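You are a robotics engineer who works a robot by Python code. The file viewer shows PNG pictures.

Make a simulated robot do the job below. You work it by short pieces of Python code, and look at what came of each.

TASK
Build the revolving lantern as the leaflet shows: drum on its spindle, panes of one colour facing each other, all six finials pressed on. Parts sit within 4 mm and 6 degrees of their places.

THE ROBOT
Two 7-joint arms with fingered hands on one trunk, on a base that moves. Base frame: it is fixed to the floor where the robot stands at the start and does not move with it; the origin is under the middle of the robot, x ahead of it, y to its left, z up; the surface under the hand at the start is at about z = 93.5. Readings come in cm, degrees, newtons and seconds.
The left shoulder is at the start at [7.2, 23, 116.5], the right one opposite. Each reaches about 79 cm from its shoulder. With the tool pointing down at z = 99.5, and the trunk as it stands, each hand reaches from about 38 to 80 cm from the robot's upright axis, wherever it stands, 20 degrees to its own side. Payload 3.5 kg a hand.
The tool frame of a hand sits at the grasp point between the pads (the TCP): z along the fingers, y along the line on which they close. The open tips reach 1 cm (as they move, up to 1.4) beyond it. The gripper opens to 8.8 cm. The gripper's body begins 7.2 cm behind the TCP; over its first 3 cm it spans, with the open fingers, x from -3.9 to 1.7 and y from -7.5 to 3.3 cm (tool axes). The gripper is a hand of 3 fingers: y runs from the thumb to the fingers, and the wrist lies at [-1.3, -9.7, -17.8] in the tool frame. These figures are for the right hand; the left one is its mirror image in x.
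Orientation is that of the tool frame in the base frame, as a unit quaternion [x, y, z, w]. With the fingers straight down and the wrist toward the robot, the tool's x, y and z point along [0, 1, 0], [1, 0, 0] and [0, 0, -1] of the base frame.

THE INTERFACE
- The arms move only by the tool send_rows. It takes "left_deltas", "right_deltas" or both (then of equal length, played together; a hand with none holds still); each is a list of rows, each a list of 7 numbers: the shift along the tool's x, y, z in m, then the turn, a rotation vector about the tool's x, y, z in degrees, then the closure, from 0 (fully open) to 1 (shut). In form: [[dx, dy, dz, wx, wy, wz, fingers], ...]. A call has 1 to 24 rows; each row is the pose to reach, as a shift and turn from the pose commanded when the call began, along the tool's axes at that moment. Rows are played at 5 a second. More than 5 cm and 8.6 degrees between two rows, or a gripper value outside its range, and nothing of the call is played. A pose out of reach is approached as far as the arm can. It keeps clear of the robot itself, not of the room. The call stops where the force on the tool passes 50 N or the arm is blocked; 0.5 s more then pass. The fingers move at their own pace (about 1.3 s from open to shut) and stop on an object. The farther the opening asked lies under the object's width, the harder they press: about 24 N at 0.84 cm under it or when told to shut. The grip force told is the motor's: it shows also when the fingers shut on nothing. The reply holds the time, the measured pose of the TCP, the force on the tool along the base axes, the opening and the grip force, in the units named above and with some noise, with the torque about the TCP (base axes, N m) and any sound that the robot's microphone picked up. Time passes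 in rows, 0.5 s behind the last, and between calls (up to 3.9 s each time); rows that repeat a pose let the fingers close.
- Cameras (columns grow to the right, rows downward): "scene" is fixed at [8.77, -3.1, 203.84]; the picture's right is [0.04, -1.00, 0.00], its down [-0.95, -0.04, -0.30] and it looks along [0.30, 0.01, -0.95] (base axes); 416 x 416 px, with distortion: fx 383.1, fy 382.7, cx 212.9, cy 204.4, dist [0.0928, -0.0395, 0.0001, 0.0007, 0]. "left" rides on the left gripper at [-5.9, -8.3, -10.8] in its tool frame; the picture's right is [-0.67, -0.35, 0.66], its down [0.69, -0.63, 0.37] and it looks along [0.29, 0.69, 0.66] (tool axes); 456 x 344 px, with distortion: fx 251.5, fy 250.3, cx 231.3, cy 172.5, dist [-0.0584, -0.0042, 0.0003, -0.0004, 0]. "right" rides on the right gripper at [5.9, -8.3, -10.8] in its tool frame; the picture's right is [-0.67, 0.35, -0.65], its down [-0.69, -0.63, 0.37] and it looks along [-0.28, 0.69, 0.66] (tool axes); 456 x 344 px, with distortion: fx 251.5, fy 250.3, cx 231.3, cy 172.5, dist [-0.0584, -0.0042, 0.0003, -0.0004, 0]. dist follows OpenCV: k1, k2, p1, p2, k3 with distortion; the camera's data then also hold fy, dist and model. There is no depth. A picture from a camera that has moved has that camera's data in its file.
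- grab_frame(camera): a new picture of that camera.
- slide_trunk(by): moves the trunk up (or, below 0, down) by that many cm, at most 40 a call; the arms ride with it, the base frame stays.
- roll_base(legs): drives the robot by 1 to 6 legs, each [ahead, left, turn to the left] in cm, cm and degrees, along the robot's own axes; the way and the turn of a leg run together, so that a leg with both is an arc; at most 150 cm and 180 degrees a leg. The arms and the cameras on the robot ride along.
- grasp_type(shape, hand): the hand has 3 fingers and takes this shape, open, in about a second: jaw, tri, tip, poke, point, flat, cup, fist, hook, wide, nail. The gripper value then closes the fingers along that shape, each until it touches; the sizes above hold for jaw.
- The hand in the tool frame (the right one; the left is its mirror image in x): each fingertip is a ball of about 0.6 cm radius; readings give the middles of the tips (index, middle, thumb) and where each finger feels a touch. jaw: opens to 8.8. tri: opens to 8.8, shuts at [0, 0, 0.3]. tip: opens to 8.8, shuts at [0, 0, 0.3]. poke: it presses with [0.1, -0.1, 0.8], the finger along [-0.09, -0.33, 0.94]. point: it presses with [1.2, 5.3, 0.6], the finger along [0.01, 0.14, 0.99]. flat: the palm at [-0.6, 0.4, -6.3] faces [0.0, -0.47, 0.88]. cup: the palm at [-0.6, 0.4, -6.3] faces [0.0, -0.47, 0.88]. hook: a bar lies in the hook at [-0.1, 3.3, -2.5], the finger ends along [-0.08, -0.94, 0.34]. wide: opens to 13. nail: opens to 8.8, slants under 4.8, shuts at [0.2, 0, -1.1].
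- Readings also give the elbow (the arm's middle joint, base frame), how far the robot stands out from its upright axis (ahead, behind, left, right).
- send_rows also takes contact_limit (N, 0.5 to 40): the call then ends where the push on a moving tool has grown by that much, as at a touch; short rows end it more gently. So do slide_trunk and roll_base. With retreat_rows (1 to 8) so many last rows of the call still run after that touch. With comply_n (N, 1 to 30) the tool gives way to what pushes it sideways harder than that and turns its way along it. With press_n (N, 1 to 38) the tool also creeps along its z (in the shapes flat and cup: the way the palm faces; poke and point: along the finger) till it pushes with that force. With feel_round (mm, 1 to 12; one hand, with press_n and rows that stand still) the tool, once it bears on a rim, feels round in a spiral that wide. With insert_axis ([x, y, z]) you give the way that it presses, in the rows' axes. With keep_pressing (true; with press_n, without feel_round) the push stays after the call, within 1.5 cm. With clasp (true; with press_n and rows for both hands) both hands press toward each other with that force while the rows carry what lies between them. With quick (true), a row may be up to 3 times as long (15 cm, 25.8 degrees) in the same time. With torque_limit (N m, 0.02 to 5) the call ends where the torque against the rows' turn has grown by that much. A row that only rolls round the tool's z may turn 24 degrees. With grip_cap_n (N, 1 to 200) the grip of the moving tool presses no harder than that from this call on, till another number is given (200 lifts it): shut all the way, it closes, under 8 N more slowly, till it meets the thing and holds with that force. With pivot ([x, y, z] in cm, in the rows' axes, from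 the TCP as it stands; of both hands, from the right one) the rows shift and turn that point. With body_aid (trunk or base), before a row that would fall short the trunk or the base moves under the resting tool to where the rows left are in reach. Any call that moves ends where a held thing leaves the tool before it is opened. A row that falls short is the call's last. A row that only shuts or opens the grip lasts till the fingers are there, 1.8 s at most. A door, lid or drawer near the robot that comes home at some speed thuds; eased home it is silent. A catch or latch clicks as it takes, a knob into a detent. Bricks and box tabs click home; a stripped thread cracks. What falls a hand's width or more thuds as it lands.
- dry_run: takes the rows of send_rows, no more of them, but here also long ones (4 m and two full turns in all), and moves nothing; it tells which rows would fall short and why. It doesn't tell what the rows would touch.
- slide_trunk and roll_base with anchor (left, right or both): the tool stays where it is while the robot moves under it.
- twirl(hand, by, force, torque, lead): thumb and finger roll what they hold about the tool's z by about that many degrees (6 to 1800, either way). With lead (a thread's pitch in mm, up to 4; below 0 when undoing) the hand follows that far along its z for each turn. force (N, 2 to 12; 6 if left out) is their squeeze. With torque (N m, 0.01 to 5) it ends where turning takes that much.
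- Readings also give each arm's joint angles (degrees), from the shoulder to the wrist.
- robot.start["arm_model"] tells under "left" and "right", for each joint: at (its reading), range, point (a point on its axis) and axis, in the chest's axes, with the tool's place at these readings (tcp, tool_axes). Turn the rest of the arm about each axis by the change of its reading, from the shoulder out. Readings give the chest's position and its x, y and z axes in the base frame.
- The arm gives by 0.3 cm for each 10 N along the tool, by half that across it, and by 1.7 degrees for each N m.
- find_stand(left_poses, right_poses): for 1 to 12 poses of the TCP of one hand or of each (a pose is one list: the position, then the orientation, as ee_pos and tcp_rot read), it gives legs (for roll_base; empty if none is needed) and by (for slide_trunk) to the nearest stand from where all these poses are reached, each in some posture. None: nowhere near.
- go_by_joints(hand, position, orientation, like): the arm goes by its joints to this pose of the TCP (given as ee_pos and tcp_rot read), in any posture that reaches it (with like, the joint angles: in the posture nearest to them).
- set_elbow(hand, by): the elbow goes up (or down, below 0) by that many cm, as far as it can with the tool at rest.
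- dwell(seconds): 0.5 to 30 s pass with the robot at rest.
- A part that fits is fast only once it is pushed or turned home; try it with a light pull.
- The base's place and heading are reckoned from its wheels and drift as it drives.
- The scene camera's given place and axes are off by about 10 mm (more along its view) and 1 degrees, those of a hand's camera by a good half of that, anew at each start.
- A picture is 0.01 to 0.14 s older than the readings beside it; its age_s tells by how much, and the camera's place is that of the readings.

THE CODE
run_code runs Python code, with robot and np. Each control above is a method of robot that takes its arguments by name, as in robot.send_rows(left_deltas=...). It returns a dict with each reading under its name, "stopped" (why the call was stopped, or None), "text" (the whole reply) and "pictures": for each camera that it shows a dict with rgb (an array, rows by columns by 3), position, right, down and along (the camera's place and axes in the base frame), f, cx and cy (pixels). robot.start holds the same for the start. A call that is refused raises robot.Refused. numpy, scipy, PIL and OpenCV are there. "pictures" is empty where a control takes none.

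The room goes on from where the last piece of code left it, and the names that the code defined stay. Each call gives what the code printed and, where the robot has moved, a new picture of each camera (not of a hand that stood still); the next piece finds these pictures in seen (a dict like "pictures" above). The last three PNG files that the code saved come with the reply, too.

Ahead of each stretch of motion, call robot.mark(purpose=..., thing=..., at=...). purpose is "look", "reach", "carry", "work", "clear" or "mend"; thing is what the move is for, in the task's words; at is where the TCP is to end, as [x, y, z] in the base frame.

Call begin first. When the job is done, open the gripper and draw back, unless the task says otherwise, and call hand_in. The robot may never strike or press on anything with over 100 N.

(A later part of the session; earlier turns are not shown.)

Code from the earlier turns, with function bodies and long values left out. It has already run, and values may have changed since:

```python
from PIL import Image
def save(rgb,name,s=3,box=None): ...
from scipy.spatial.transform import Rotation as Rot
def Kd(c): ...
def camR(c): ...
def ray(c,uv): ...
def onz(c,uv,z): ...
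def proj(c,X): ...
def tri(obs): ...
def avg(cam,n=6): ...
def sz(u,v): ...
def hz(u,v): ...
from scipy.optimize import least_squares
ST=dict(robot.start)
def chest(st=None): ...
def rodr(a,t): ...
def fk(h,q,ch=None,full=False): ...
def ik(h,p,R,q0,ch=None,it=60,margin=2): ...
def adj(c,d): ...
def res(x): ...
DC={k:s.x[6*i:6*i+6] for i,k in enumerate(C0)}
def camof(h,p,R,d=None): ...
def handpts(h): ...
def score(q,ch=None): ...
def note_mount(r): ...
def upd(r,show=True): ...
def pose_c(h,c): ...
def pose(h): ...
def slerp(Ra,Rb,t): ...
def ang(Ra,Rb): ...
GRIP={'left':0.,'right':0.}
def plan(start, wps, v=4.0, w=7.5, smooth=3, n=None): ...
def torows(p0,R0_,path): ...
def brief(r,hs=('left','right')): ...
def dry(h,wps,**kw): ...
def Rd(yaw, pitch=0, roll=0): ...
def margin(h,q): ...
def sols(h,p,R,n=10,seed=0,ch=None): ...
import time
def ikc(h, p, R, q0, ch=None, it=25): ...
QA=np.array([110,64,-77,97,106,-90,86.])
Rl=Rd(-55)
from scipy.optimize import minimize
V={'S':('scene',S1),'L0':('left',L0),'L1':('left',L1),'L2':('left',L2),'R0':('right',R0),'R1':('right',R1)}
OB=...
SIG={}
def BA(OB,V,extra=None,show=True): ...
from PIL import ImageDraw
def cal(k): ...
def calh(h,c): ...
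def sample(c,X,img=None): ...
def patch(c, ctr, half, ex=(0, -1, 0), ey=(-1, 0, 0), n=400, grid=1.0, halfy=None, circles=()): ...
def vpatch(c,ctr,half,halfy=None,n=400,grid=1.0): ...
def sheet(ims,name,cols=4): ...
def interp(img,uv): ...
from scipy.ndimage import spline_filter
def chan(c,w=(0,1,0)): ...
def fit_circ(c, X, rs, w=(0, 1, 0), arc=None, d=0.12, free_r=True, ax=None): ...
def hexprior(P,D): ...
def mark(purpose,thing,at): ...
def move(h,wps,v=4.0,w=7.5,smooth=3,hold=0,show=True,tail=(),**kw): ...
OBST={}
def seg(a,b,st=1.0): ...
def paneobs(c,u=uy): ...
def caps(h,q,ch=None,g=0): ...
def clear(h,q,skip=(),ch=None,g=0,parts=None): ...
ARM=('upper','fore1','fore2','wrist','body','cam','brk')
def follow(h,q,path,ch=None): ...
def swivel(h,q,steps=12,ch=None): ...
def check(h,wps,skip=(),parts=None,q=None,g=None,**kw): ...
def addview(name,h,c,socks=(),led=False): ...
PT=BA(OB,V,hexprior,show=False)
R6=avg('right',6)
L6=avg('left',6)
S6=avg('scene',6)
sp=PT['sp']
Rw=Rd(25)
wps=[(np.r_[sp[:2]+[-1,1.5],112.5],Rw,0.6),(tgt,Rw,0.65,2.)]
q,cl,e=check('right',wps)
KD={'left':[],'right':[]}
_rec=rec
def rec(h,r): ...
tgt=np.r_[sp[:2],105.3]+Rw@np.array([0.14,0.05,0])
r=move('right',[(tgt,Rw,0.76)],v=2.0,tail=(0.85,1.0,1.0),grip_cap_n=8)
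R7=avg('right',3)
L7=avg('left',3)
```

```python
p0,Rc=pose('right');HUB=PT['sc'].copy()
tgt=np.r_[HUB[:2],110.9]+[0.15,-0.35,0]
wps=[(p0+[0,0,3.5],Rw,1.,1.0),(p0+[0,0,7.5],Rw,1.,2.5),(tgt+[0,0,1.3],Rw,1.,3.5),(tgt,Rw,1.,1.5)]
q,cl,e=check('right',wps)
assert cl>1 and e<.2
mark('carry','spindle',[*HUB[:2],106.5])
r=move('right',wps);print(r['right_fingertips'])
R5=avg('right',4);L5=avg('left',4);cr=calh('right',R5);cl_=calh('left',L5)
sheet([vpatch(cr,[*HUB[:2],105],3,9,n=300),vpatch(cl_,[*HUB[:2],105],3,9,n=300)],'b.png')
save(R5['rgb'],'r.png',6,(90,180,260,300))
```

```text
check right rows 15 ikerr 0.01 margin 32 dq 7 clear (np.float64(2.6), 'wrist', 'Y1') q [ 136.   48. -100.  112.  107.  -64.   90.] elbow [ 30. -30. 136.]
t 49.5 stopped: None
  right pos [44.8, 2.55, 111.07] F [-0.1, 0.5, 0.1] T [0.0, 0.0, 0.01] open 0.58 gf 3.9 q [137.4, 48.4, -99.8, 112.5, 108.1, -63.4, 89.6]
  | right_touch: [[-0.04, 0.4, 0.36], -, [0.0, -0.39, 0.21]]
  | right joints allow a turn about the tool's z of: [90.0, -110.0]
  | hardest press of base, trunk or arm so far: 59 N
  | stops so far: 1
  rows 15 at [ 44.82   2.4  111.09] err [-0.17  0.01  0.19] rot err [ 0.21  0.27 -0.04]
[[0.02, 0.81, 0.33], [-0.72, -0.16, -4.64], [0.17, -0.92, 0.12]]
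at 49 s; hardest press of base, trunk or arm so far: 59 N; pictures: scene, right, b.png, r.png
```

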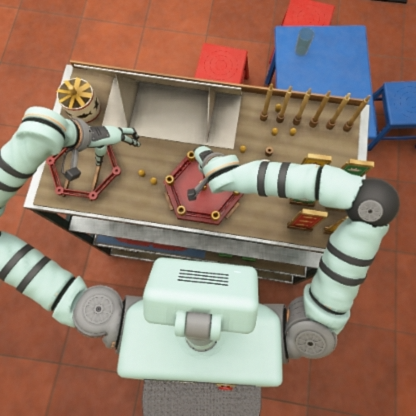

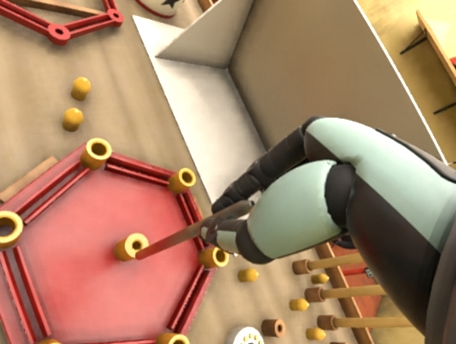

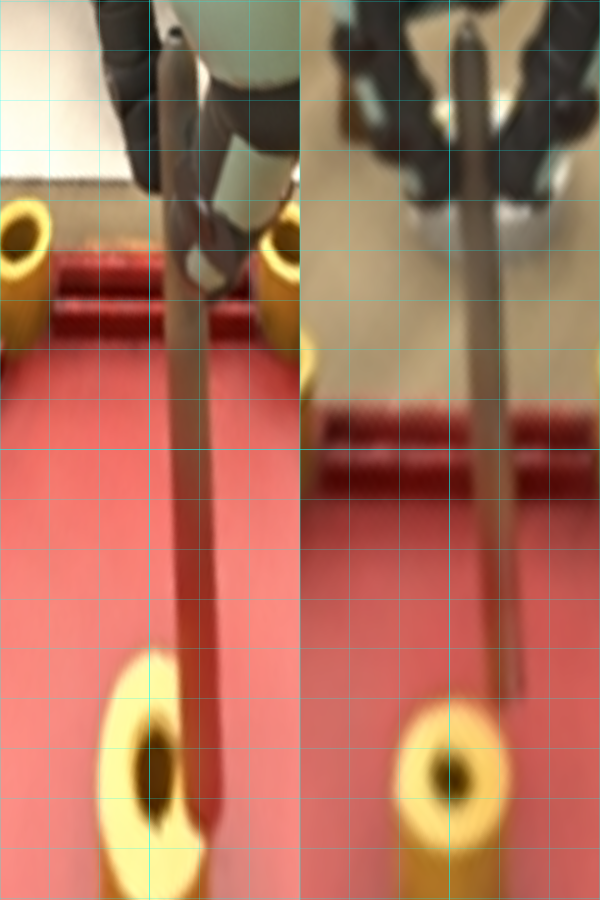

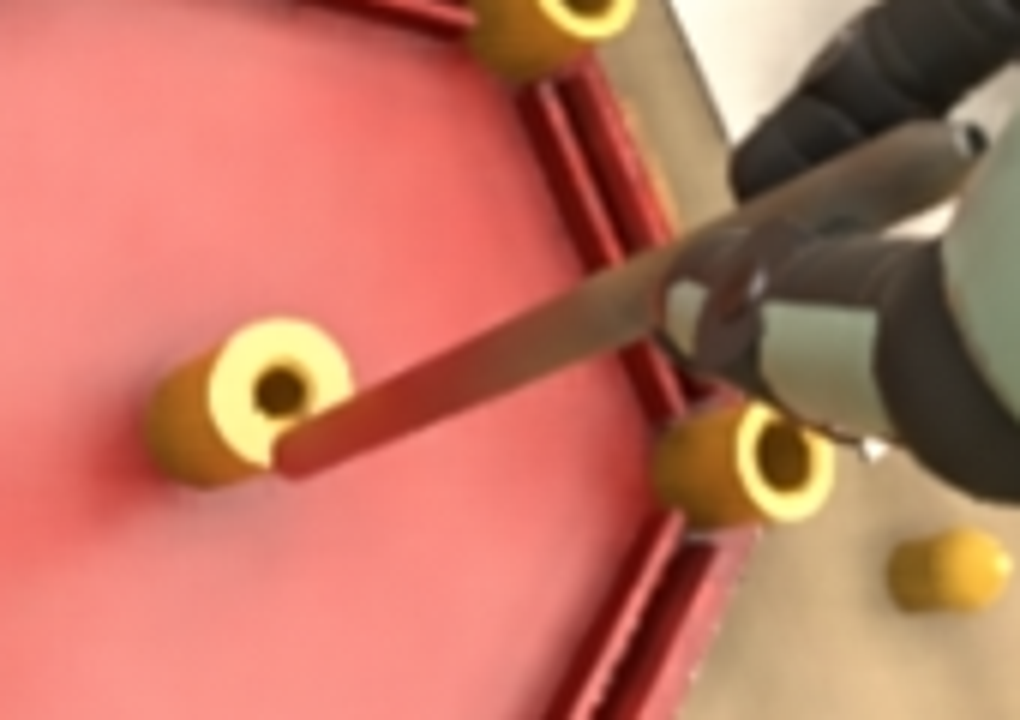

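```python
def chans(c): return [spline_filter(np.sqrt(c['rgb'][...,i].astype(float)+10)*12) for i in range(3)]
def local(c,n='sc',X=None,rs=None,arc=None):
    X=PT[n] if X is None else X
    rs=rs or ([(.41,1),(1.14,-1)] if n=='sc' else [(.72,1),(1.18,-1)])
    C,uv,rr,sc=fit_circ(c,X,rs,d=0.08,arc=arc,free_r=False)
    c=dict(c);c['position']=c['position']-(C-X);return c,C-X
def fit_rod(cams,A,B,r,spans=None,d=0.07,fixA=False,rng=0.3):
    # A upper point, B lower point of the axis; their xy are fitted
    A=np.array(A,float);B=np.array(B,float);ims=[chans(c) for c in cams]
    def f(x):
        a=A+[x[0],x[1],0];b=B+[x[2],x[3],0];s=0
        for j,(c,im) in enumerate(zip(cams,ims)):
            t=np.linspace(*(spans[j] if spans else (0,1)),40)[:,None];P=a+(b-a)*t
            n=np.cross(b-a,P[20]-c['position']);n/=np.linalg.norm(n)
            for sg in (-1,1):
                u1=proj(c,P+n*sg*(r+d));u2=proj(c,P+n*sg*(r-d))
                g=np.sqrt(sum((interp(i,u1)-interp(i,u2))**2 for i in im));s+=np.mean(np.sqrt(g))
        return -s+(np.sum(x[:2]**2)*300 if fixA else 0)
    best=None
    for x0 in [np.zeros(4)]+[np.array([0,0,a,b]) for a,b in((rng,0),(-rng,0),(0,rng),(0,-rng))]:
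        s=minimize(f,x0,method='Nelder-Mead',options=dict(initial_simplex=np.r_[[x0],x0+np.eye(4)*0.1],xatol=3e-3,fatol=1e-3))
        if best is None or s.fun<best.fun:best=s
    x=best.x;return A+[x[0],x[1],0],B+[x[2],x[3],0],-best.fun
def drawline(c,P,box,s=6,col=(0,255,0)):
    im=Image.fromarray(c['rgb']).crop(box);im=im.resize((im.width*s,im.height*s),Image.BICUBIC);d=ImageDraw.Draw(im)
    for L in P:
        uv=(proj(c,L)+.5-box[:2])*s-.5;d.line([tuple(x) for x in uv],fill=col)
    return im
def rodlines(c,a,b,r):
    n=np.cross(b-a,a-c['position']);n/=np.linalg.norm(n);return [seg(a+n*r,b+n*r),seg(a-n*r,b-n*r)]
def circ(C,r,n=40): t=np.linspace(0,2*np.pi,n);return np.array(C)+r*np.c_[np.cos(t),np.sin(t),0*t]
def boxof(c,P,m=25):
    uv=proj(c,np.concatenate(P));return (int(uv[:,0].min()-m),int(uv[:,1].min()-m),int(uv[:,0].max()+m),int(uv[:,1].max()+m))
cr,e1=local(calh('right',R5));cl_,e2=local(calh('left',L5));print(e1,e2)
p,R=pose('right')
a,b,s=fit_rod([cr,cl_],[44.75,2.3,110.8],[44.15,1.95,100.2],0.4,spans=[(.3,.95),(.08,.95)]);print(a,b,s,p)
sheet([drawline(c,rodlines(c,a,b,.4)+[circ(HUB,.41),circ(b,.4)],boxof(c,[seg(a,b)]),5) for c in (cr,cl_)],'b.png')
```

```text
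[-0.05 -0.08  0.  ] [-0.09  0.13  0.  ]
[ 44.55   2.26 110.8 ] [ 44.05   1.9  100.2 ] 24.98981211039377 [ 44.82   2.4  111.09]
at 49 s; hardest press of base, trunk or arm so far: 59 N; pictures: b.png
```

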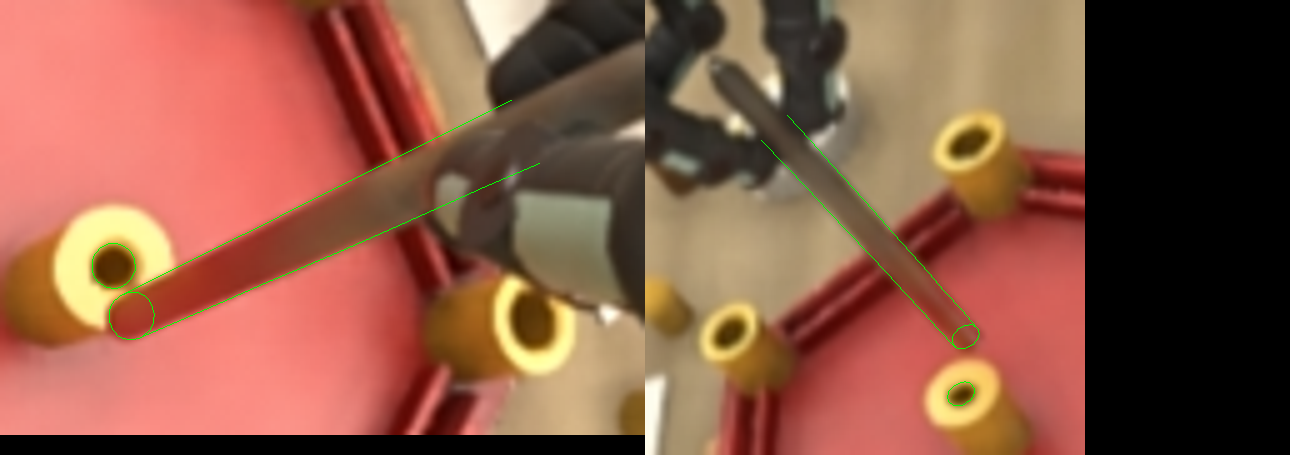

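```python
def align(p,R,a,b,B):
    # new TCP pose that makes axis b->a vertical and puts b at B
    u=(a-b)/np.linalg.norm(a-b);ax=np.cross(u,[0,0,1.]);Q=Rot.from_rotvec(ax/np.linalg.norm(ax)*np.arccos(u[2])).as_matrix() if np.linalg.norm(ax)>1e-6 else np.eye(3)
    return np.array(B)+Q@(p-b),Q@R
pn,Rn=align(p-e1,R,a,b,HUB+[0,0,0.55]);pn=pn+e1
print(pn,ang(R,Rn))
r=move('right',[(pn,Rn,1.)],v=0.8,w=2,smooth=2)
def look_rod(n,L,r,spans=((.3,.95),(.08,.95)),zb=0.55,arc=None,cams=('right','left'),k=3):
    cs=[];es=[]
    for h in cams:
        c,e=local(calh(h,avg(h,k)),n);cs.append(c);es.append(e)
    H=PT[n];a,b,s=fit_rod(cs,H+[0,0,zb+L],H+[0,0,zb],r,spans=spans)
    print('shifts',es,'top',a-H,'foot',b-H,round(s,1))
    sheet([drawline(c,rodlines(c,a,b,r)+[circ(H,1.15),circ(b,r)],boxof(c,[seg(a,b)]),5) for c in cs],'b.png')
    return a,b,es,cs
a,b,es,cs=look_rod('sc',10.6,.4)
```

```text
[ 45.11   2.87 110.14] 3.3160979673927056
t 50.6 stopped: None
  right pos [45.2, 2.88, 110.06] F [-0.6, 0.4, 0.0] T [-0.02, 0.0, 0.01] open 0.57 gf 3.8 q [136.5, 48.2, -100.6, 115.0, 100.0, -61.2, 95.1]
  | right_touch: [[0.1, 0.28, 0.29], -, [0.0, -0.51, 0.13]]
  | right joints allow a turn about the tool's z of: [90.0, -110.0]
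  | hardest press of base, trunk or arm so far: 59 N
  | stops so far: 1
  rows 3 at [ 45.23   2.79 110.05] err [ 0.12 -0.07 -0.09] rot err [-0.31 -0.29  0.1 ]
shifts [array([-0.05, -0.11,  0.  ]), array([-0.11,  0.13,  0.  ])] top [ 0.07 -0.11 11.15] foot [ 0.08 -0.04  0.55] 25.3
at 51 s; hardest press of base, trunk or arm so far: 59 N; pictures: scene, right, b.png
```

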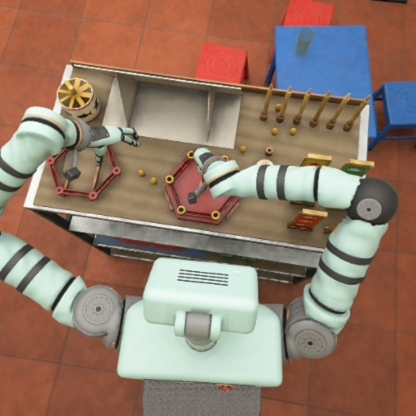

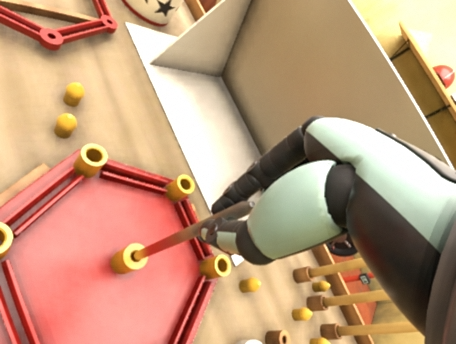

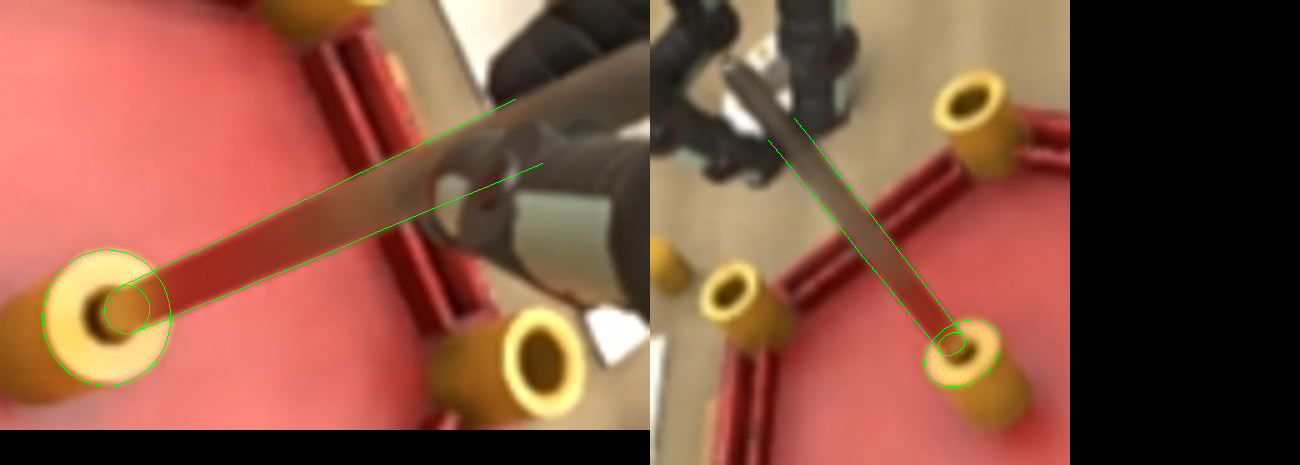

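```python
p,R=pose('right');z0=p[2]
d=np.array([-0.08,0.05,0])
mark('work','spindle',p+d-[0,0,4])
r=move('right',[(p+d-[0,0,0.3],R,1.,0.3),(p+d-[0,0,1.2],R,1.,0.3),(p+d-[0,0,4.6],R,1.,0.5)],smooth=1,contact_limit=3)
print('sank',z0-r['p'][2],r['right_fingertips'])
L5=avg('left',3);R5=avg('right',3)
sheet([vpatch(calh('right',R5),[*HUB[:2],103],3,9,n=300),vpatch(calh('left',L5),[*HUB[:2],103],3,9,n=300)],'b.png')
```

```text
t 53.2 stopped: stopped in row 11 (right hand): the force on the tool changed by as much as was asked; the commanded pose now lies on the row's line, as far along as the tool got
  right pos [45.16, 2.86, 106.7] F [0.0, -0.4, -0.2] T [0.04, 0.01, -0.01] open 0.65 gf 5.2 q [134.4, 46.3, -103.1, 117.1, 92.8, -59.0, 100.4]
  | right_touch: [[0.11, 0.28, 0.29], [-0.16, 0.22, -2.84], [0.04, -0.41, 0.15]]
  | right joints allow a turn about the tool's z of: [90.0, -120.0]
  | hardest press of base, trunk or arm so far: 59 N
  | stops so far: 1
  | stopped in row 11 (right hand): the force on the tool changed by as much as was asked; the commanded pose now lies on the row's line, as far along as the tool got
  rows 11 at [ 45.3    2.9  106.57] err [0.15 0.06 1.11] rot err [ 0.12  0.07 -0.07]
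sank 3.4864356714386275 [[0.13, 0.69, 0.26], [-0.72, -0.16, -4.64], [0.08, -0.89, 0.2]]
at 53 s; hardest press of base, trunk or arm so far: 59 N; pictures: scene, right, b.png
```

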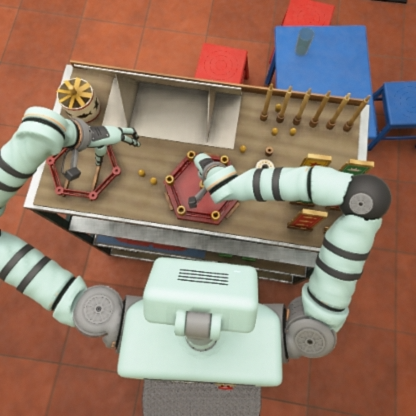

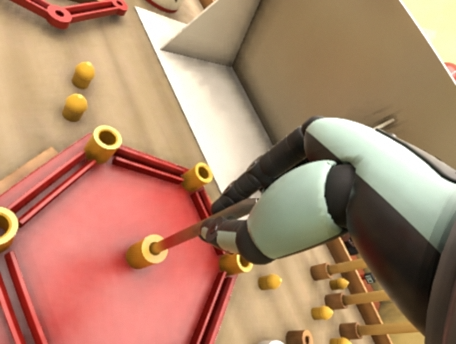

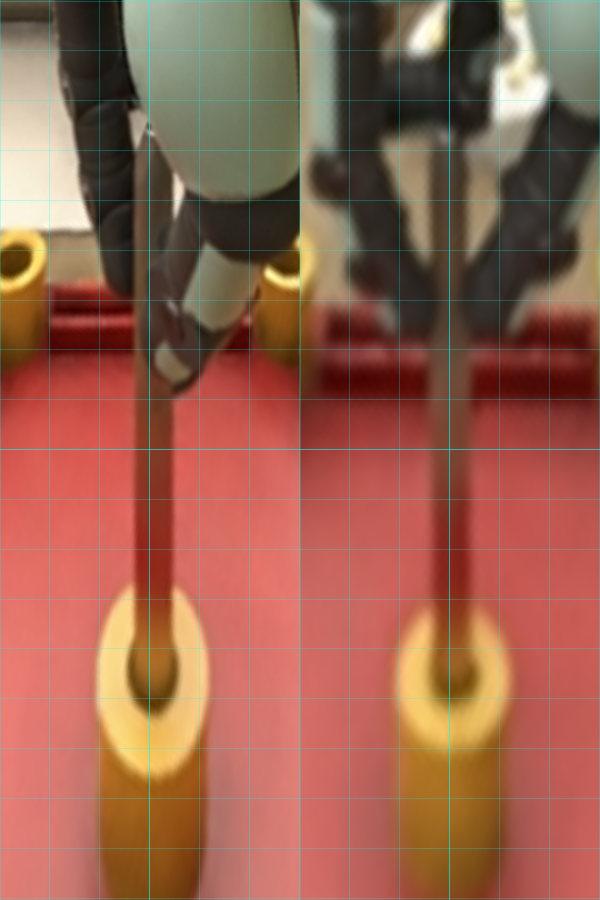

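```python
p,R=pose('right');z0=p[2]
r=move('right',[(p-[0,0,1.0],R,1.,0.15)],smooth=1,contact_limit=8)
print('sank',z0-r['p'][2],r['right_fingertips'])
L5=avg('left',3);R5=avg('right',3)
sheet([vpatch(calh('right',R5),[*HUB[:2],103],3,9,n=300),vpatch(calh('left',L5),[*HUB[:2],103],3,9,n=300)],'b.png')
```

```text
t 55.0 stopped: stopped in row 7 (right hand): the force on the tool changed by as much as was asked; the commanded pose now lies on the row's line, as far along as the tool got
  right pos [45.04, 2.96, 106.27] F [0.1, 0.9, 1.0] T [0.07, 0.02, -0.01] open 0.65 gf 7.6 q [134.0, 46.0, -103.2, 117.4, 91.8, -59.0, 101.3]
  | right_touch: [[0.11, 0.31, 0.22], [-0.2, 0.11, -3.1], [0.02, -0.45, 0.2]]
  | right joints allow a turn about the tool's z of: [90.0, -120.0]
  | hardest press of base, trunk or arm so far: 59 N
  | stops so far: 1
  | stopped in row 7 (right hand): the force on the tool changed by as much as was asked; the commanded pose now lies on the row's line, as far along as the tool got
  rows 7 at [ 45.13   2.96 106.13] err [-0.17  0.05  0.56] rot err [-0.04 -0.02  0.01]
sank 0.43536190234675587 [[0.03, 0.61, 0.33], [-0.75, -0.15, -4.96], [0.08, -0.89, 0.2]]
at 55 s; hardest press of base, trunk or arm so far: 59 N; pictures: scene, right, b.png
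```

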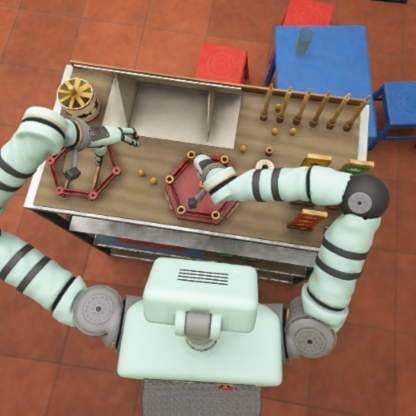

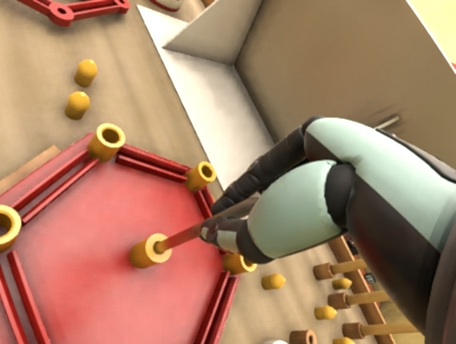

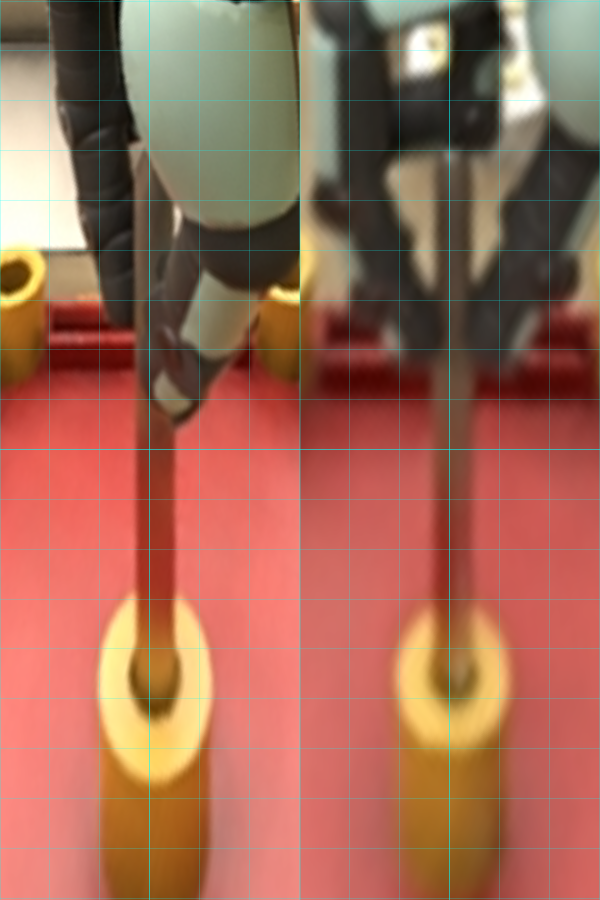

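```python
p,R=pose('right');z0=p[2]
r=move('right',[(p+[0,0,0.8],R,1.,0.2)],smooth=1,contact_limit=3,hold=2)
print('rose',r['p'][2]-z0,r['right_fingertips'])
L6=avg('left',3);R6=avg('right',3)
sheet([vpatch(calh('left',L5),[*HUB[:2],103],3,9,n=300),vpatch(calh('left',L6),[*HUB[:2],103],3,9,n=300),vpatch(calh('right',R6),[*HUB[:2],103],3,9,n=300)],'b.png')
```

```text
t 57.0 stopped: None
  right pos [45.23, 2.88, 107.04] F [-0.6, 0.7, -0.5] T [0.03, 0.03, 0.0] open 0.62 gf 7.6 q [134.5, 46.6, -102.9, 117.0, 93.2, -59.2, 100.1]
  | left_mean force: [-0.03, -0.2, -0.07]
  | right_mean force: [-0.35, 0.24, -0.47]
  | right_touch: [[0.13, 0.33, 0.33], [-0.18, 0.1, -3.05], [-0.01, -0.5, 0.2]]
  | right joints allow a turn about the tool's z of: [90.0, -120.0]
  | hardest press of base, trunk or arm so far: 59 N
  | stops so far: 1
  rows 6 at [ 45.28   2.87 106.94] err [ 0.15 -0.09  0.01] rot err [-0.04 -0.04 -0.05]
rose 0.8085338073067305 [[0.03, 0.61, 0.33], [-0.69, -0.17, -4.91], [0.08, -0.89, 0.2]]
at 57 s; hardest press of base, trunk or arm so far: 59 N; pictures: scene, right, b.png
```

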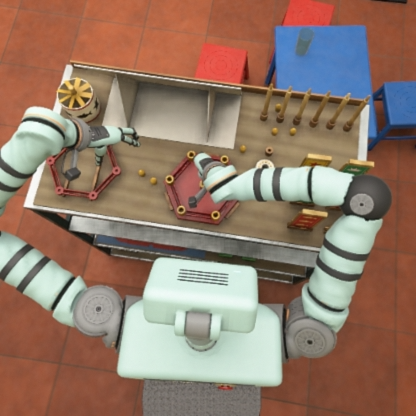

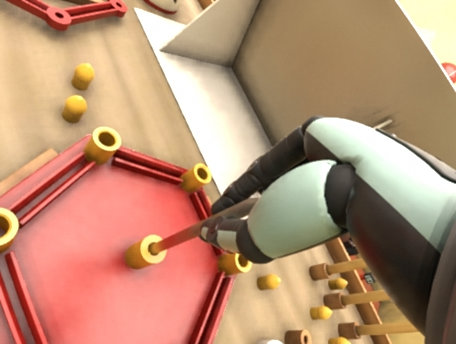

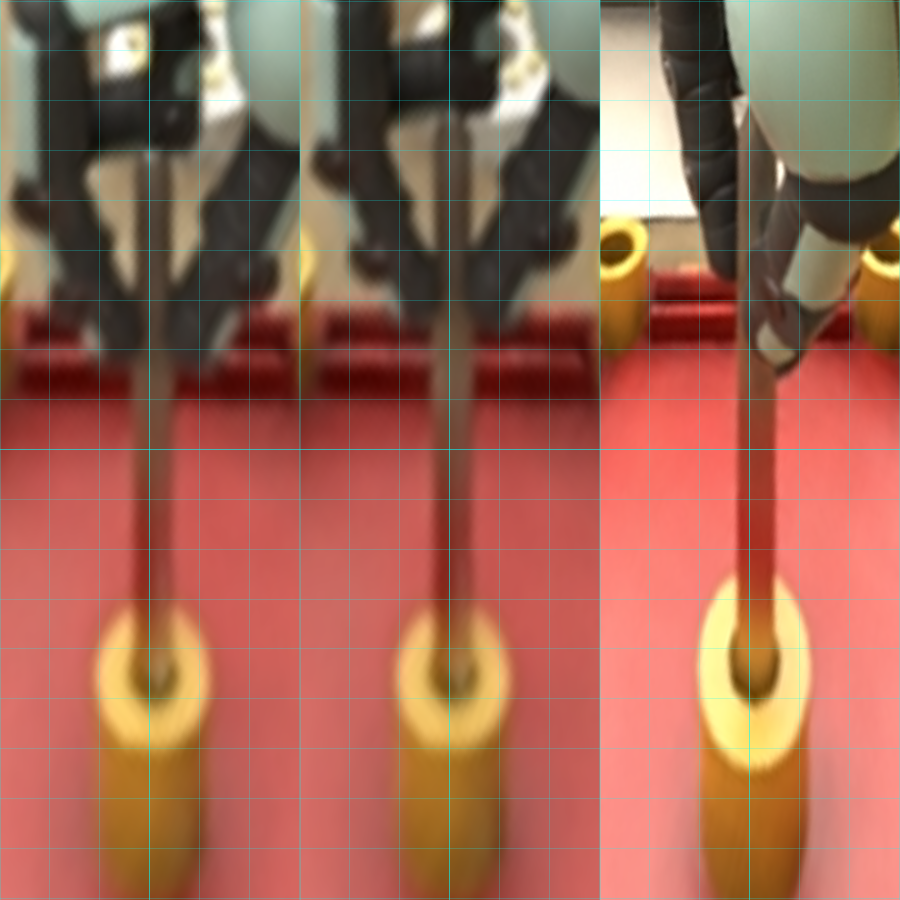

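```python
p,R=pose('right');z0=p[2]
r=move('right',[(p-[0.08,0,0.7],R,1.,0.4),(p-[0.08,0,2.2],R,1.,0.2)],smooth=1,contact_limit=18)
print('z',r['p'][2],r['right_fingertips'])
L6=avg('left',3);R6=avg('right',3)
sheet([vpatch(calh('left',L5),[*HUB[:2],103],3,9,n=300),vpatch(calh('left',L6),[*HUB[:2],103],3,9,n=300),vpatch(calh('right',R6),[*HUB[:2],103],3,9,n=300)],'b.png')
```

```text
t 59.5 stopped: None
  right pos [45.04, 2.86, 105.07] F [-0.8, 2.0, 5.5] T [0.12, 0.01, 0.01] open 0.64 gf 8.0 q [132.4, 45.5, -103.6, 118.1, 88.6, -58.9, 103.6]
  | right_touch: [[0.16, 0.33, 0.28], [-0.43, 0.04, -3.33], [0.02, -0.53, 0.27]]
  | right joints allow a turn about the tool's z of: [90.0, -120.0]
  | hardest press of base, trunk or arm so far: 59 N
  | stops so far: 1
  rows 10 at [ 44.99   2.97 104.97] err [-0.21  0.1   0.23] rot err [ 0.15 -0.07  0.04]
z 104.96884924572115 [[0.13, 0.7, 0.27], [-0.64, -0.2, -5.06], [0.08, -0.89, 0.2]]
at 59 s; hardest press of base, trunk or arm so far: 59 N; pictures: scene, right, b.png
```

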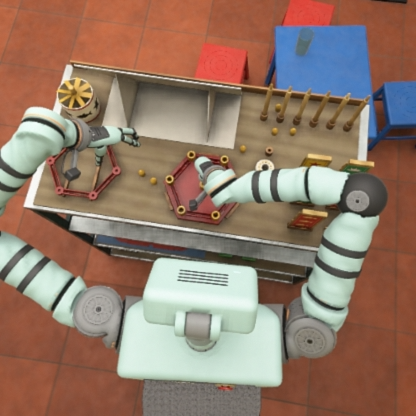

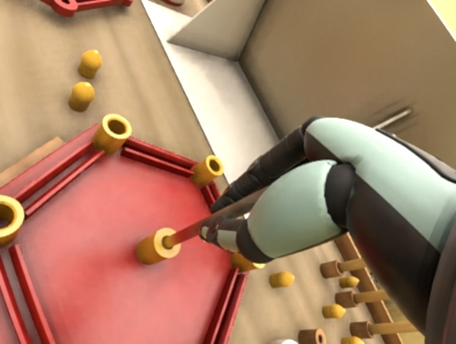

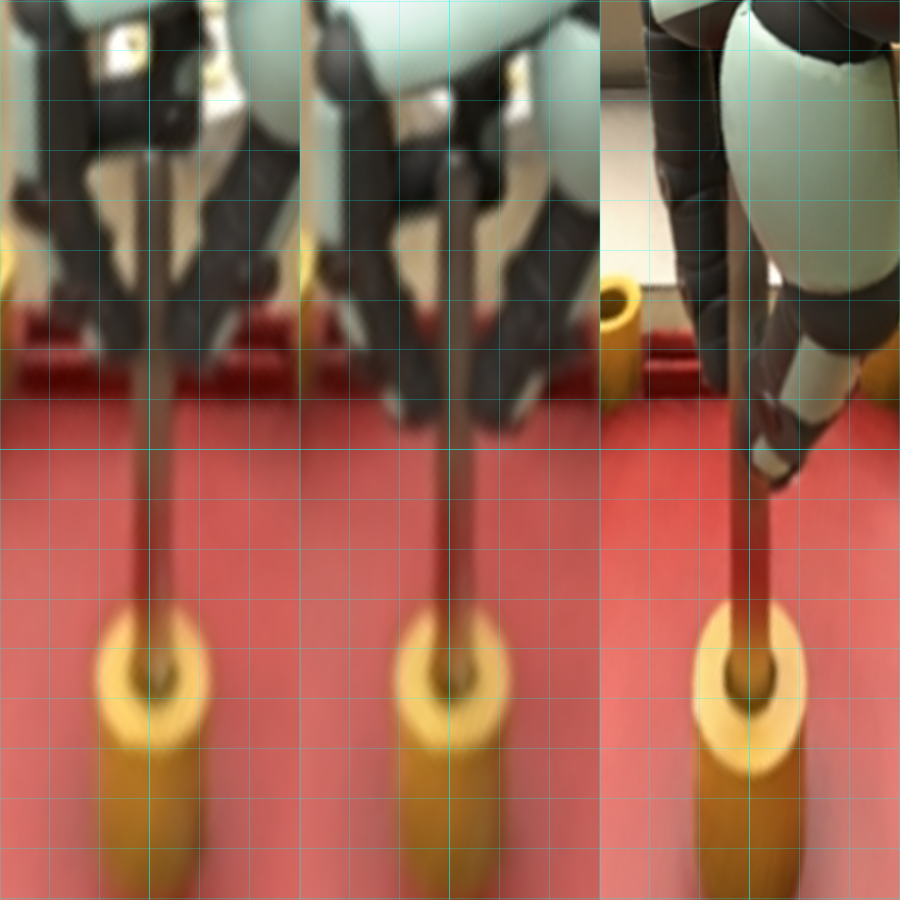

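```python
c6,_=local(calh('left',L6));c7,_=local(calh('right',R6))
sheet([vpatch(cs[1],[*HUB[:2],104],2,10,n=240,grid=1),vpatch(c6,[*HUB[:2],104],2,10,n=240),vpatch(cs[0],[*HUB[:2],99],2,10,n=240),vpatch(c7,[*HUB[:2],99],2,10,n=240)],'b.png')
def zscan(c,C,r,zs):
    v=c['position']-C;h0=np.arctan2(v[1],v[0]);th=h0+np.radians(np.linspace(-50,50,21));U=np.c_[np.cos(th),np.sin(th),0*th];im=chans(c);o=[]
    for z in zs:
        P=np.r_[C[:2],z]+U*r;u1=proj(c,P+[0,0,.1]);u2=proj(c,P-[0,0,.1]);o.append(np.mean(np.sqrt(sum((interp(i,u1)-interp(i,u2))**2 for i in im))))
    return zs[np.argmax(o)].round(2),np.max(o).round(1)
zs=np.arange(94.5,97,.02)
for c in (c6,c7,cs[0],cal('R5')): print(zscan(c,HUB,1.1,zs),zscan(c,HUB,1.1,zs+3))
```

```text
(np.float64(95.7), np.float64(7.1)) (np.float64(98.66), np.float64(29.8))
(np.float64(95.78), np.float64(11.5)) (np.float64(98.7), np.float64(61.5))
(np.float64(95.8), np.float64(7.8)) (np.float64(98.66), np.float64(47.6))
(np.float64(95.76), np.float64(9.1)) (np.float64(98.6), np.float64(50.0))
at 59 s; hardest press of base, trunk or arm so far: 59 N; pictures: b.png
```

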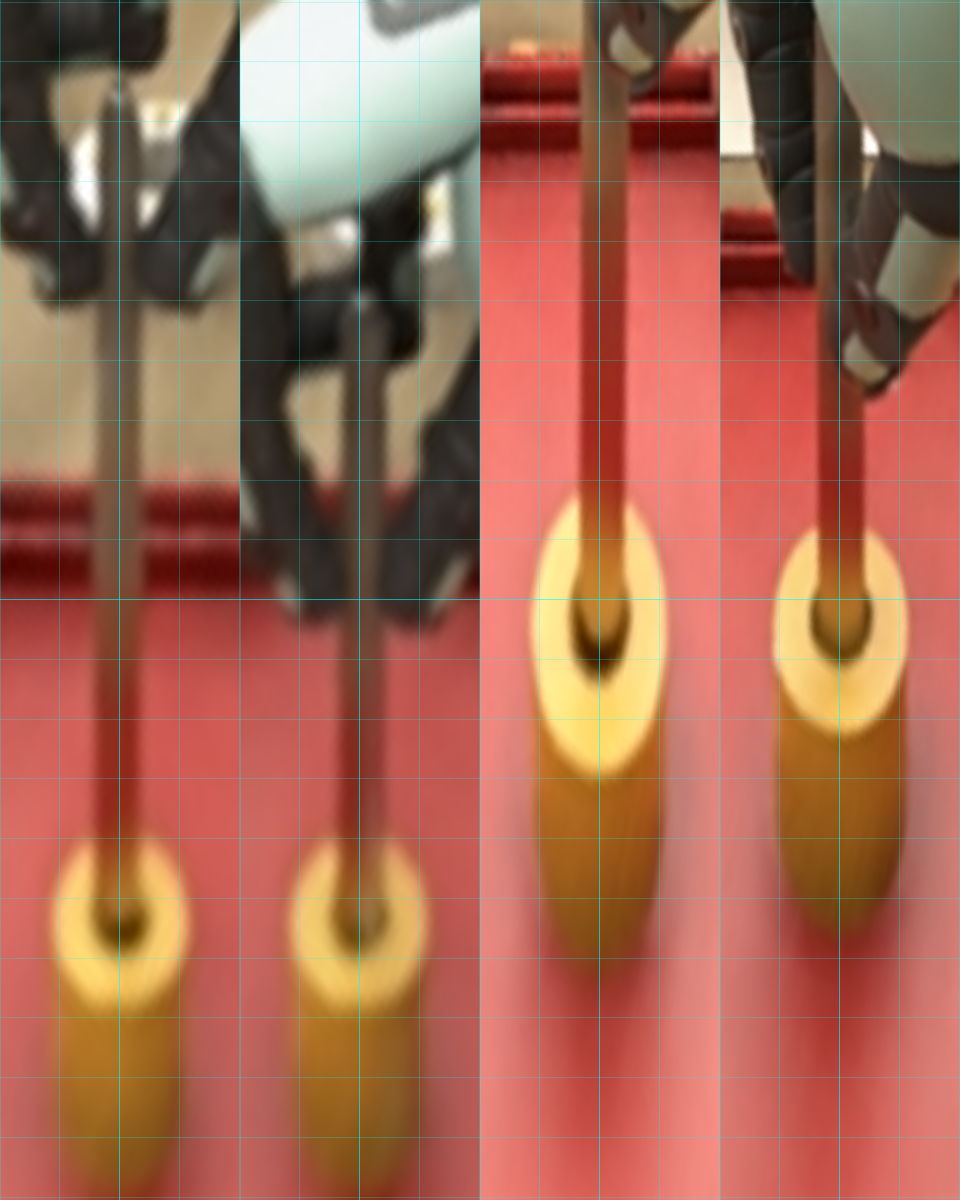

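```python
OBST['spindle']=seg(HUB+[0,0,10.6],HUB-[0,0,3])
for i in range(6): OBST['s%d'%i]=circ(PT['s%d'%i],1.2,9)
LED=PT['led'].copy();TAB=94.35
def Rroll(h,yaw,roll,pitch=0):
    # roll>0: the camera side goes up
    R=Rd(yaw,pitch,roll);s=1 if h=='right' else -1
    return R if (R[2,0]*s>0)==(roll>0) or roll==0 else Rd(yaw,pitch,-roll)
def bestpost(h,p,R,Q,skip=(),g=0.2,ch=None):
    q,e=ikc(h,p,R,Q,ch,it=8)
    if e>.1: return None
    o=[(min(clear(h,a,skip,ch,g,parts=ARM)[0],margin(h,a)/4),a) for a in swivel(h,q,8,ch)]
    s,a=max(o,key=lambda x:x[0]);return round(s,1),a,clear(h,a,skip,ch,g),round(margin(h,a))
t0=time.time()
for h,yaws,Q in (('right',(-75,-60,-45,-30),QA),('left',(-60,-40,-20,0,20,40),np.array(ST['left_joint angles']))):
    for yaw in yaws:
        R=Rroll(h,yaw,25);b=bestpost(h,np.r_[LED[:2],95.7],R,Q)
        print(h,yaw,None if b is None else (b[0],b[1].round(),b[2],b[3],fk(h,b[1],full=True)[2][3].round()))
print(time.time()-t0)
```

```text
right -75 None
right -60 None
right -45 (np.float64(-2.7), array([  39.,   12.,  -13.,  122.,   52., -148.,  131.]), (np.float64(-2.7), 'fore2', 'R1'), 16, array([ 24., -27.,  89.]))
right -30 (np.float64(-1.4), array([ 128.,   59., -133.,  124.,   57.,  -56.,  170.]), (np.float64(-1.4), 'fore2', 'R1'), 2, array([ 30., -36., 131.]))
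left -60 (np.float64(1.6), array([105.,  19., -96.,  59., 154., -47.,  -0.]), (np.float64(1.6), 'fore2', 'spindle'), 10, array([ 38.,  19., 118.]))
left -40 (np.float64(0.3), array([ 118.,   21., -114.,   75.,  143.,  -19.,   24.]), (np.float64(0.3), 'fore2', 'spindle'), 21, array([ 36.,  19., 124.]))
left -20 (np.float64(0.8), array([ 131.,   15., -127.,   84.,   79.,  -11.,  113.]), (np.float64(0.8), 'fore2', 'spindle'), 20, array([ 34.,  15., 129.]))
left 0 (np.float64(3.4), array([ 132.,   13., -123.,   88.,   75.,  -33.,  146.]), (np.float64(3.4), 'body', 's5'), 24, array([ 33.,  13., 129.]))
left 20 (np.float64(1.7), array([ 136.,    6., -123.,   85.,   91.,  -49.,  161.]), (np.float64(1.7), 'cam', 'G1'), 11, array([ 31.,  10., 130.]))
left 40 (np.float64(0.5), array([  82.,   -3.,  -56.,   75.,   66., -133.,  170.]), (np.float64(0.5), 'fore1', 's3'), 2, array([ 34.,  13., 105.]))
2.414757251739502
at 59 s; hardest press of base, trunk or arm so far: 59 N; pictures: none, as the robot has not moved
```

```python
p,R=pose('right')
PARKR=np.array([52,-27,128.]);RPR=Rd(55)
wps=[(p,R,0.62),(p+[0,0,7.5],R,0.6,2.0),(p+[1.5,-6,15],Rd(32),0.5),(PARKR,RPR,0.5)]
q,cl,e=check('right',wps[1:],skip=('spindle',))
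def move2(h,pre,wps,v=4.0,w=7.5,smooth=3,**kw):
    # first set the grip in place (rows in pre), then go
    p0,R0_=pose(h);path=[(p0,R0_,g) for g in pre]+plan((p0,R0_,pre[-1]),wps,v,w,smooth)
    assert len(path)<=24,len(path)
    r=upd(robot.send_rows(**{h+'_deltas':torows(p0,R0_,path)},**kw));GRIP[h]=path[-1][2]
    p,R=rec(h,r);r['p']=p;r['R']=R;brief(r,(h,));print('  rows',len(path),'at',p,'err',p-wps[-1][0]);return r
assert cl>1 and e<.2
mark('clear','spindle',PARKR)
r=move2('right',[0.66],wps[1:])
R8=avg('right',4);L8=avg('left',4)
save(R8['rgb'],'r.png',3)
sheet([vpatch(local(calh('right',R8))[0],[*HUB[:2],103],3,9,n=300),vpatch(local(calh('left',L8))[0],[*HUB[:2],103],3,9,n=300)],'b.png')
RL=Rroll('left',0,25);gp=np.r_[LED[:2],95.75]
ql=np.array(ST['left_joint angles'])
for yaw in (0,-10):
    RL=Rroll('left',yaw,25)
    q1,_,_=check('left',[(np.array([48,-2,119.]),slerp(Rl,RL,.6),.1),(gp+[0,0,16],RL,.15),(gp+[0,0,6],RL,.15)])
    check('left',[(gp,RL,.15)],q=q1)
```

```text
check right rows 15 ikerr 0.01 margin 2 dq 11 clear (np.float64(9.5), 'fing2', 's1') q [ 125.   78.  -82.   71.  162. -103.    5.] elbow [ 24. -43. 131.]
t 65.5 stopped: None
  right pos [52.28, -27.2, 127.73] F [0.5, 0.5, -0.1] T [0.05, -0.01, 0.03] open 4.3 gf 0.1 q [125.0, 77.7, -81.7, 71.1, 161.7, -103.1, 5.9]
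  | right joints allow a turn about the tool's z of: [130.0, -10.0]
  | hardest press of base, trunk or arm so far: 59 N
  | stops so far: 1
  rows 16 at [ 52.17 -27.22 127.7 ] err [ 0.17 -0.22 -0.3 ]
check left rows 15 ikerr 0.00 margin 18 dq 10 clear (np.float64(3.9), 'fore2', 'spindle') q [105.  24. -79.  89.  79. -76. 128.] elbow [ 38.  22. 119.]
check left rows 4 ikerr 0.02 margin 42 dq 3 clear (np.float64(-0.8), 'fore2', 'spindle') q [ 99.  21. -82.  89.  70. -72. 130.] elbow [ 38.  21. 116.]
check left rows 15 ikerr 0.00 margin 18 dq 9 clear (np.float64(2.9), 'fore2', 'spindle') q [101.  25. -75.  88.  79. -70. 112.] elbow [ 38.  23. 118.]
check left rows 4 ikerr 0.02 margin 46 dq 3 clear (np.float64(-2.2), 'fore2', 'spindle') q [ 95.  23. -78.  88.  70. -66. 113.] elbow [ 38.  23. 114.]
at 66 s; hardest press of base, trunk or arm so far: 59 N; pictures: scene, right, r.png, b.png
```

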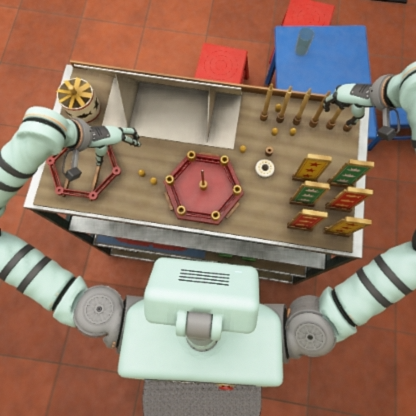

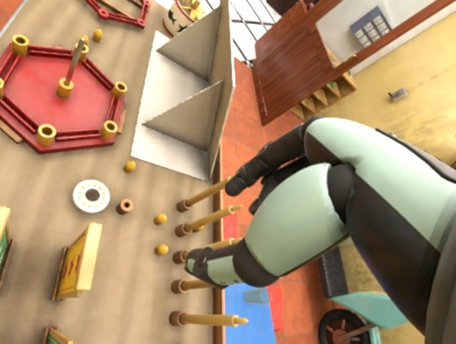

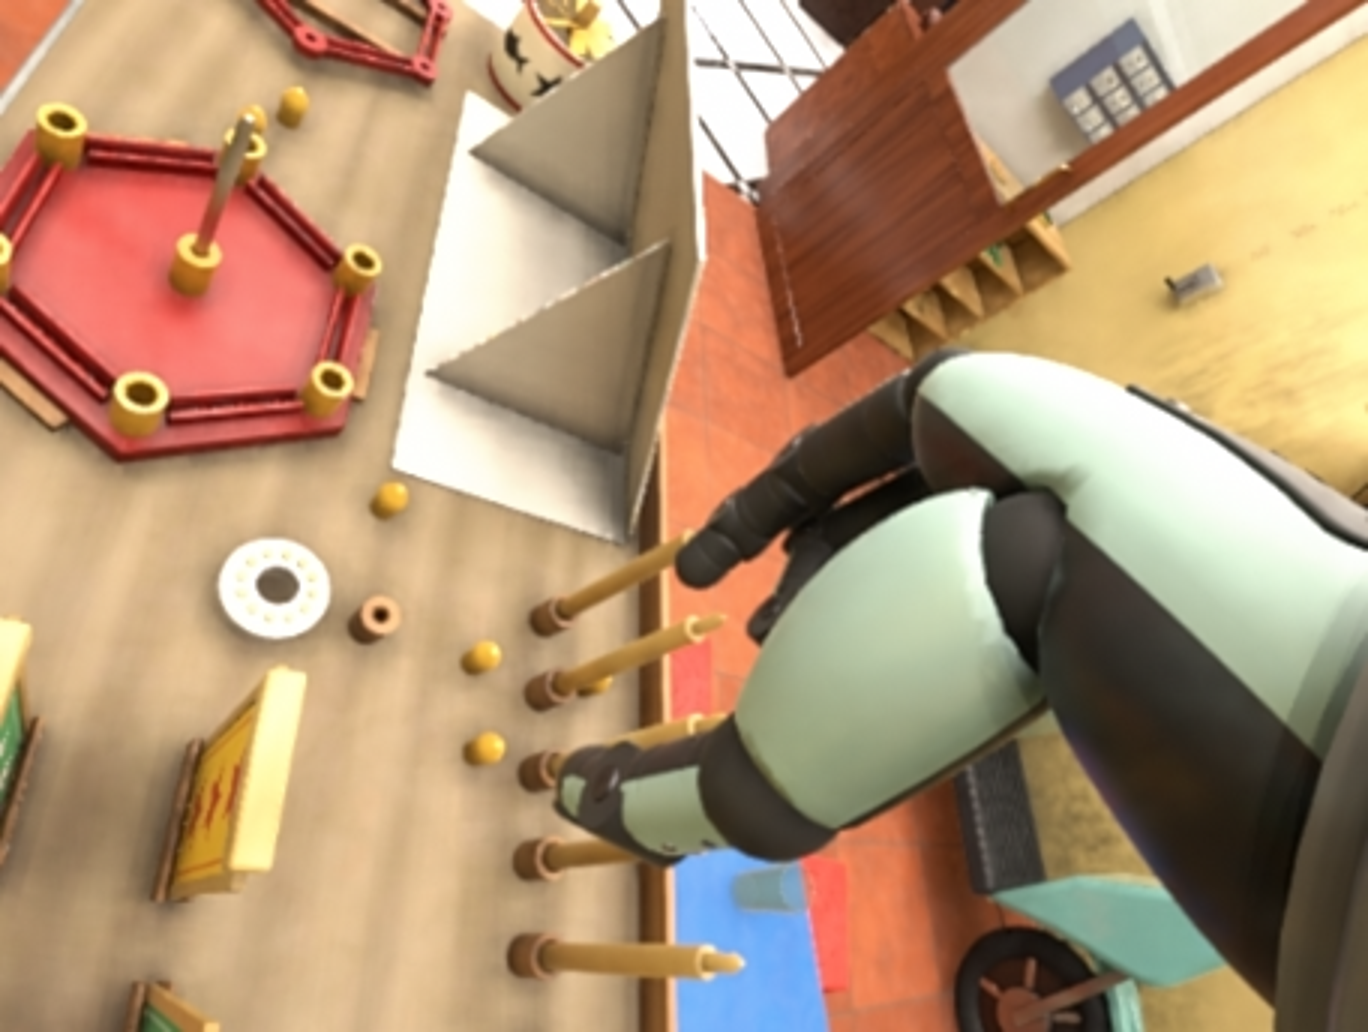

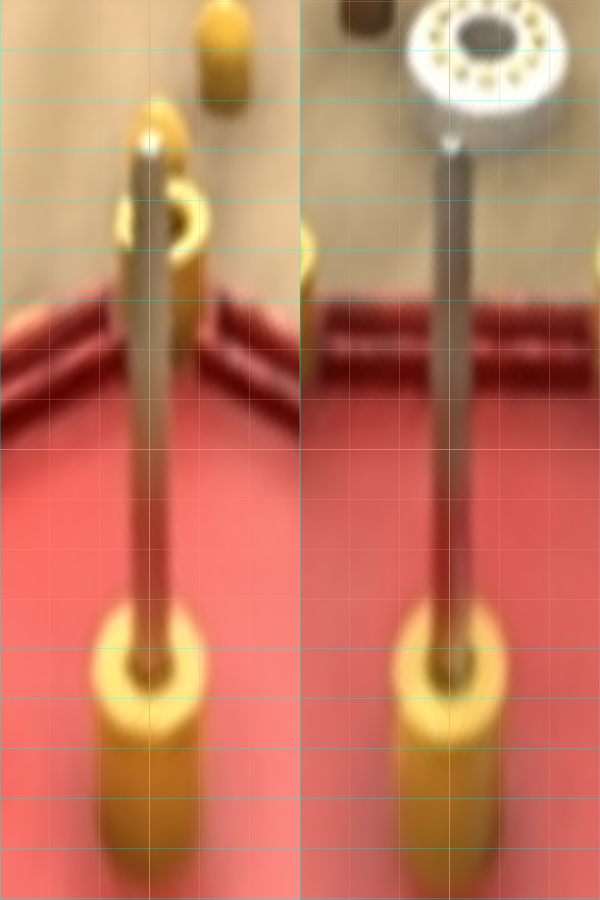

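```python
addview('R8','right',R8,('sc','s0','s1','s3','s5'),True)
for n,uv in dict(snr=(393,467),snl=(468,92),brace=(427,373),p2=(727,620),p5=(744,962),r0=(311,39),r2=(424,68),f0=(390,500),f1=(482,658),f2=(484,749),f5=(293,106)).items():
    OB[n]['R8']=hz(*uv)
    if n[0]=='f':SIG[n,'R8']=1.2
RODL=proj(cs[0],np.array([a,b]))   # the held spindle's axis in the right picture
TOOLOBS=[('idx',[0.5,4.93,0.15],0.15,hz(718,487),hz(635,472)),('mid',[-0.88,5.0,0.29],0.15,hz(755,528),hz(598,514)),
         ('sc1',None,1.0,hz(705,851),hz(627,845)),('sc2',None,1.0,hz(657,878),hz(681,872))]
def toolcam(h,d): return camof(h,np.zeros(3),np.eye(3),d)
from scipy.sparse import lil_matrix
DV={}
def BA2(show=False):
    global PT
    names=[n for n in OB if len(OB[n])>=2];cams=['scene','left','right'];vs=list(V)
    X0=np.array([PT[n] if n in PT else tri([(cal(k),uv) for k,uv in OB[n].items()])[0] for n in names])
    byv={k:[(i,OB[n][k],SIG.get((n,k),0.6)) for i,n in enumerate(names) if k in OB[n]] for k in V}
    cr=toolcam('right',DC['right'])
    T0=np.array([t[1] if t[1] else cr['position']+ray(cr,t[3])[0]*10.0 for t in TOOLOBS])
    nv=len(vs);o1=18+6*nv;o2=o1+3*len(names)
    def res(x,raw=False):
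        X=x[o1:o2].reshape(-1,3);T=x[o2:].reshape(-1,3);r=[];rw={}
        for m,k in enumerate(vs):
            l=byv[k];dv=x[18+6*m:24+6*m];j=cams.index(V[k][0])
            r+=list(dv/(np.array([.09,.09,.09,.1,.1,.1]) if j else 1e-3))
            if not l: continue
            c=adj(V[k][1],x[6*j:6*j+6]+dv)
            e=proj(c,X[[a[0] for a in l]])-np.array([a[1] for a in l]);rw[k]=e
            r+=list((e/np.array([a[2] for a in l])[:,None]).ravel())
        cl,cr=toolcam('left',x[6:12]),toolcam('right',x[12:18]);et=[]
        for t,t0,p in zip(TOOLOBS,T0,T):
            e=np.r_[proj(cr,p)[0]-t[3],proj(cl,p*[-1,1,1])[0]-t[4]];et.append(e);r+=list(e/0.7)+list((p-t0)/t[2])
        u=RODL[1]-RODL[0];u=u/np.linalg.norm(u);w=proj(cr,[0.05,-0.075,0.25])[0]-RODL[0];er=u[0]*w[1]-u[1]*w[0];r.append(er/0.7)
        if raw: return rw,np.array(et),er
        r+=list(x[:6]/1.0)+list(x[6:18]/0.6)+list(hexprior(dict(zip(names,X)),None))
        return np.array(r)
    s=least_squares(res,np.r_[np.concatenate([DC[c] for c in cams]),np.concatenate([DV.get(k,np.zeros(6)) for k in vs]),X0.ravel(),T0.ravel()],loss='soft_l1',f_scale=2,max_nfev=15)
    sd=np.sqrt(np.diag(np.linalg.inv(s.jac.T@s.jac)))
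    for j,c in enumerate(cams): DC[c]=s.x[6*j:6*j+6];print(c,DC[c],'sd',sd[6*j:6*j+6])
    PT=dict(PT);PT.update(zip(names,s.x[o1:o2].reshape(-1,3)))
    rw,et,er=res(s.x,True)
    for m,k in enumerate(vs):
        DV[k]=s.x[18+6*m:24+6*m]
        if k in rw: print(k,DV[k],'rms',np.sqrt((rw[k]**2).mean()).round(2),[(names[a[0]],x.round(1)) for a,x in zip(byv[k],rw[k]) if np.abs(x).max()>1.3])
    print(et,er,s.x[o2:].reshape(-1,3))
    if show:
        for i,n in enumerate(names):print(n,PT[n],sd[o1+3*i:o1+3*i+3])
def cal(k): return adj(V[k][1],DC[V[k][0]]+DV.get(k,0))
BA2(True)
```

```text
sc [ 0.21 -0.    0.  ] [0.5  1.14] 13.6
s0 [ 0.18 -0.12  0.  ] [0.68 1.2 ] 17.1
s1 [ 0.2  -0.13  0.  ] [0.67 1.22] 14.5
s3 [ 0.28 -0.13  0.  ] [0.67 1.18] 16.1
s5 [ 0.19 -0.14  0.  ] [0.69 1.2 ] 19.7
led [ 0.15 -0.21  0.  ] [1.07 2.83]
Traceback (most recent call last):
  File "code43", line 6, in <module>
    RODL=proj(cs[0],np.array([a,b]))   # the held spindle's axis in the right picture
                    ~~~~~~~~^^^^^^^
ValueError: setting an array element with a sequence. The requested array has an inhomogeneous shape after 1 dimensions. The detected shape was (2,) + inhomogeneous part.
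at 66 s; hardest press of base, trunk or arm so far: 59 N; pictures: none, as the robot has not moved
```

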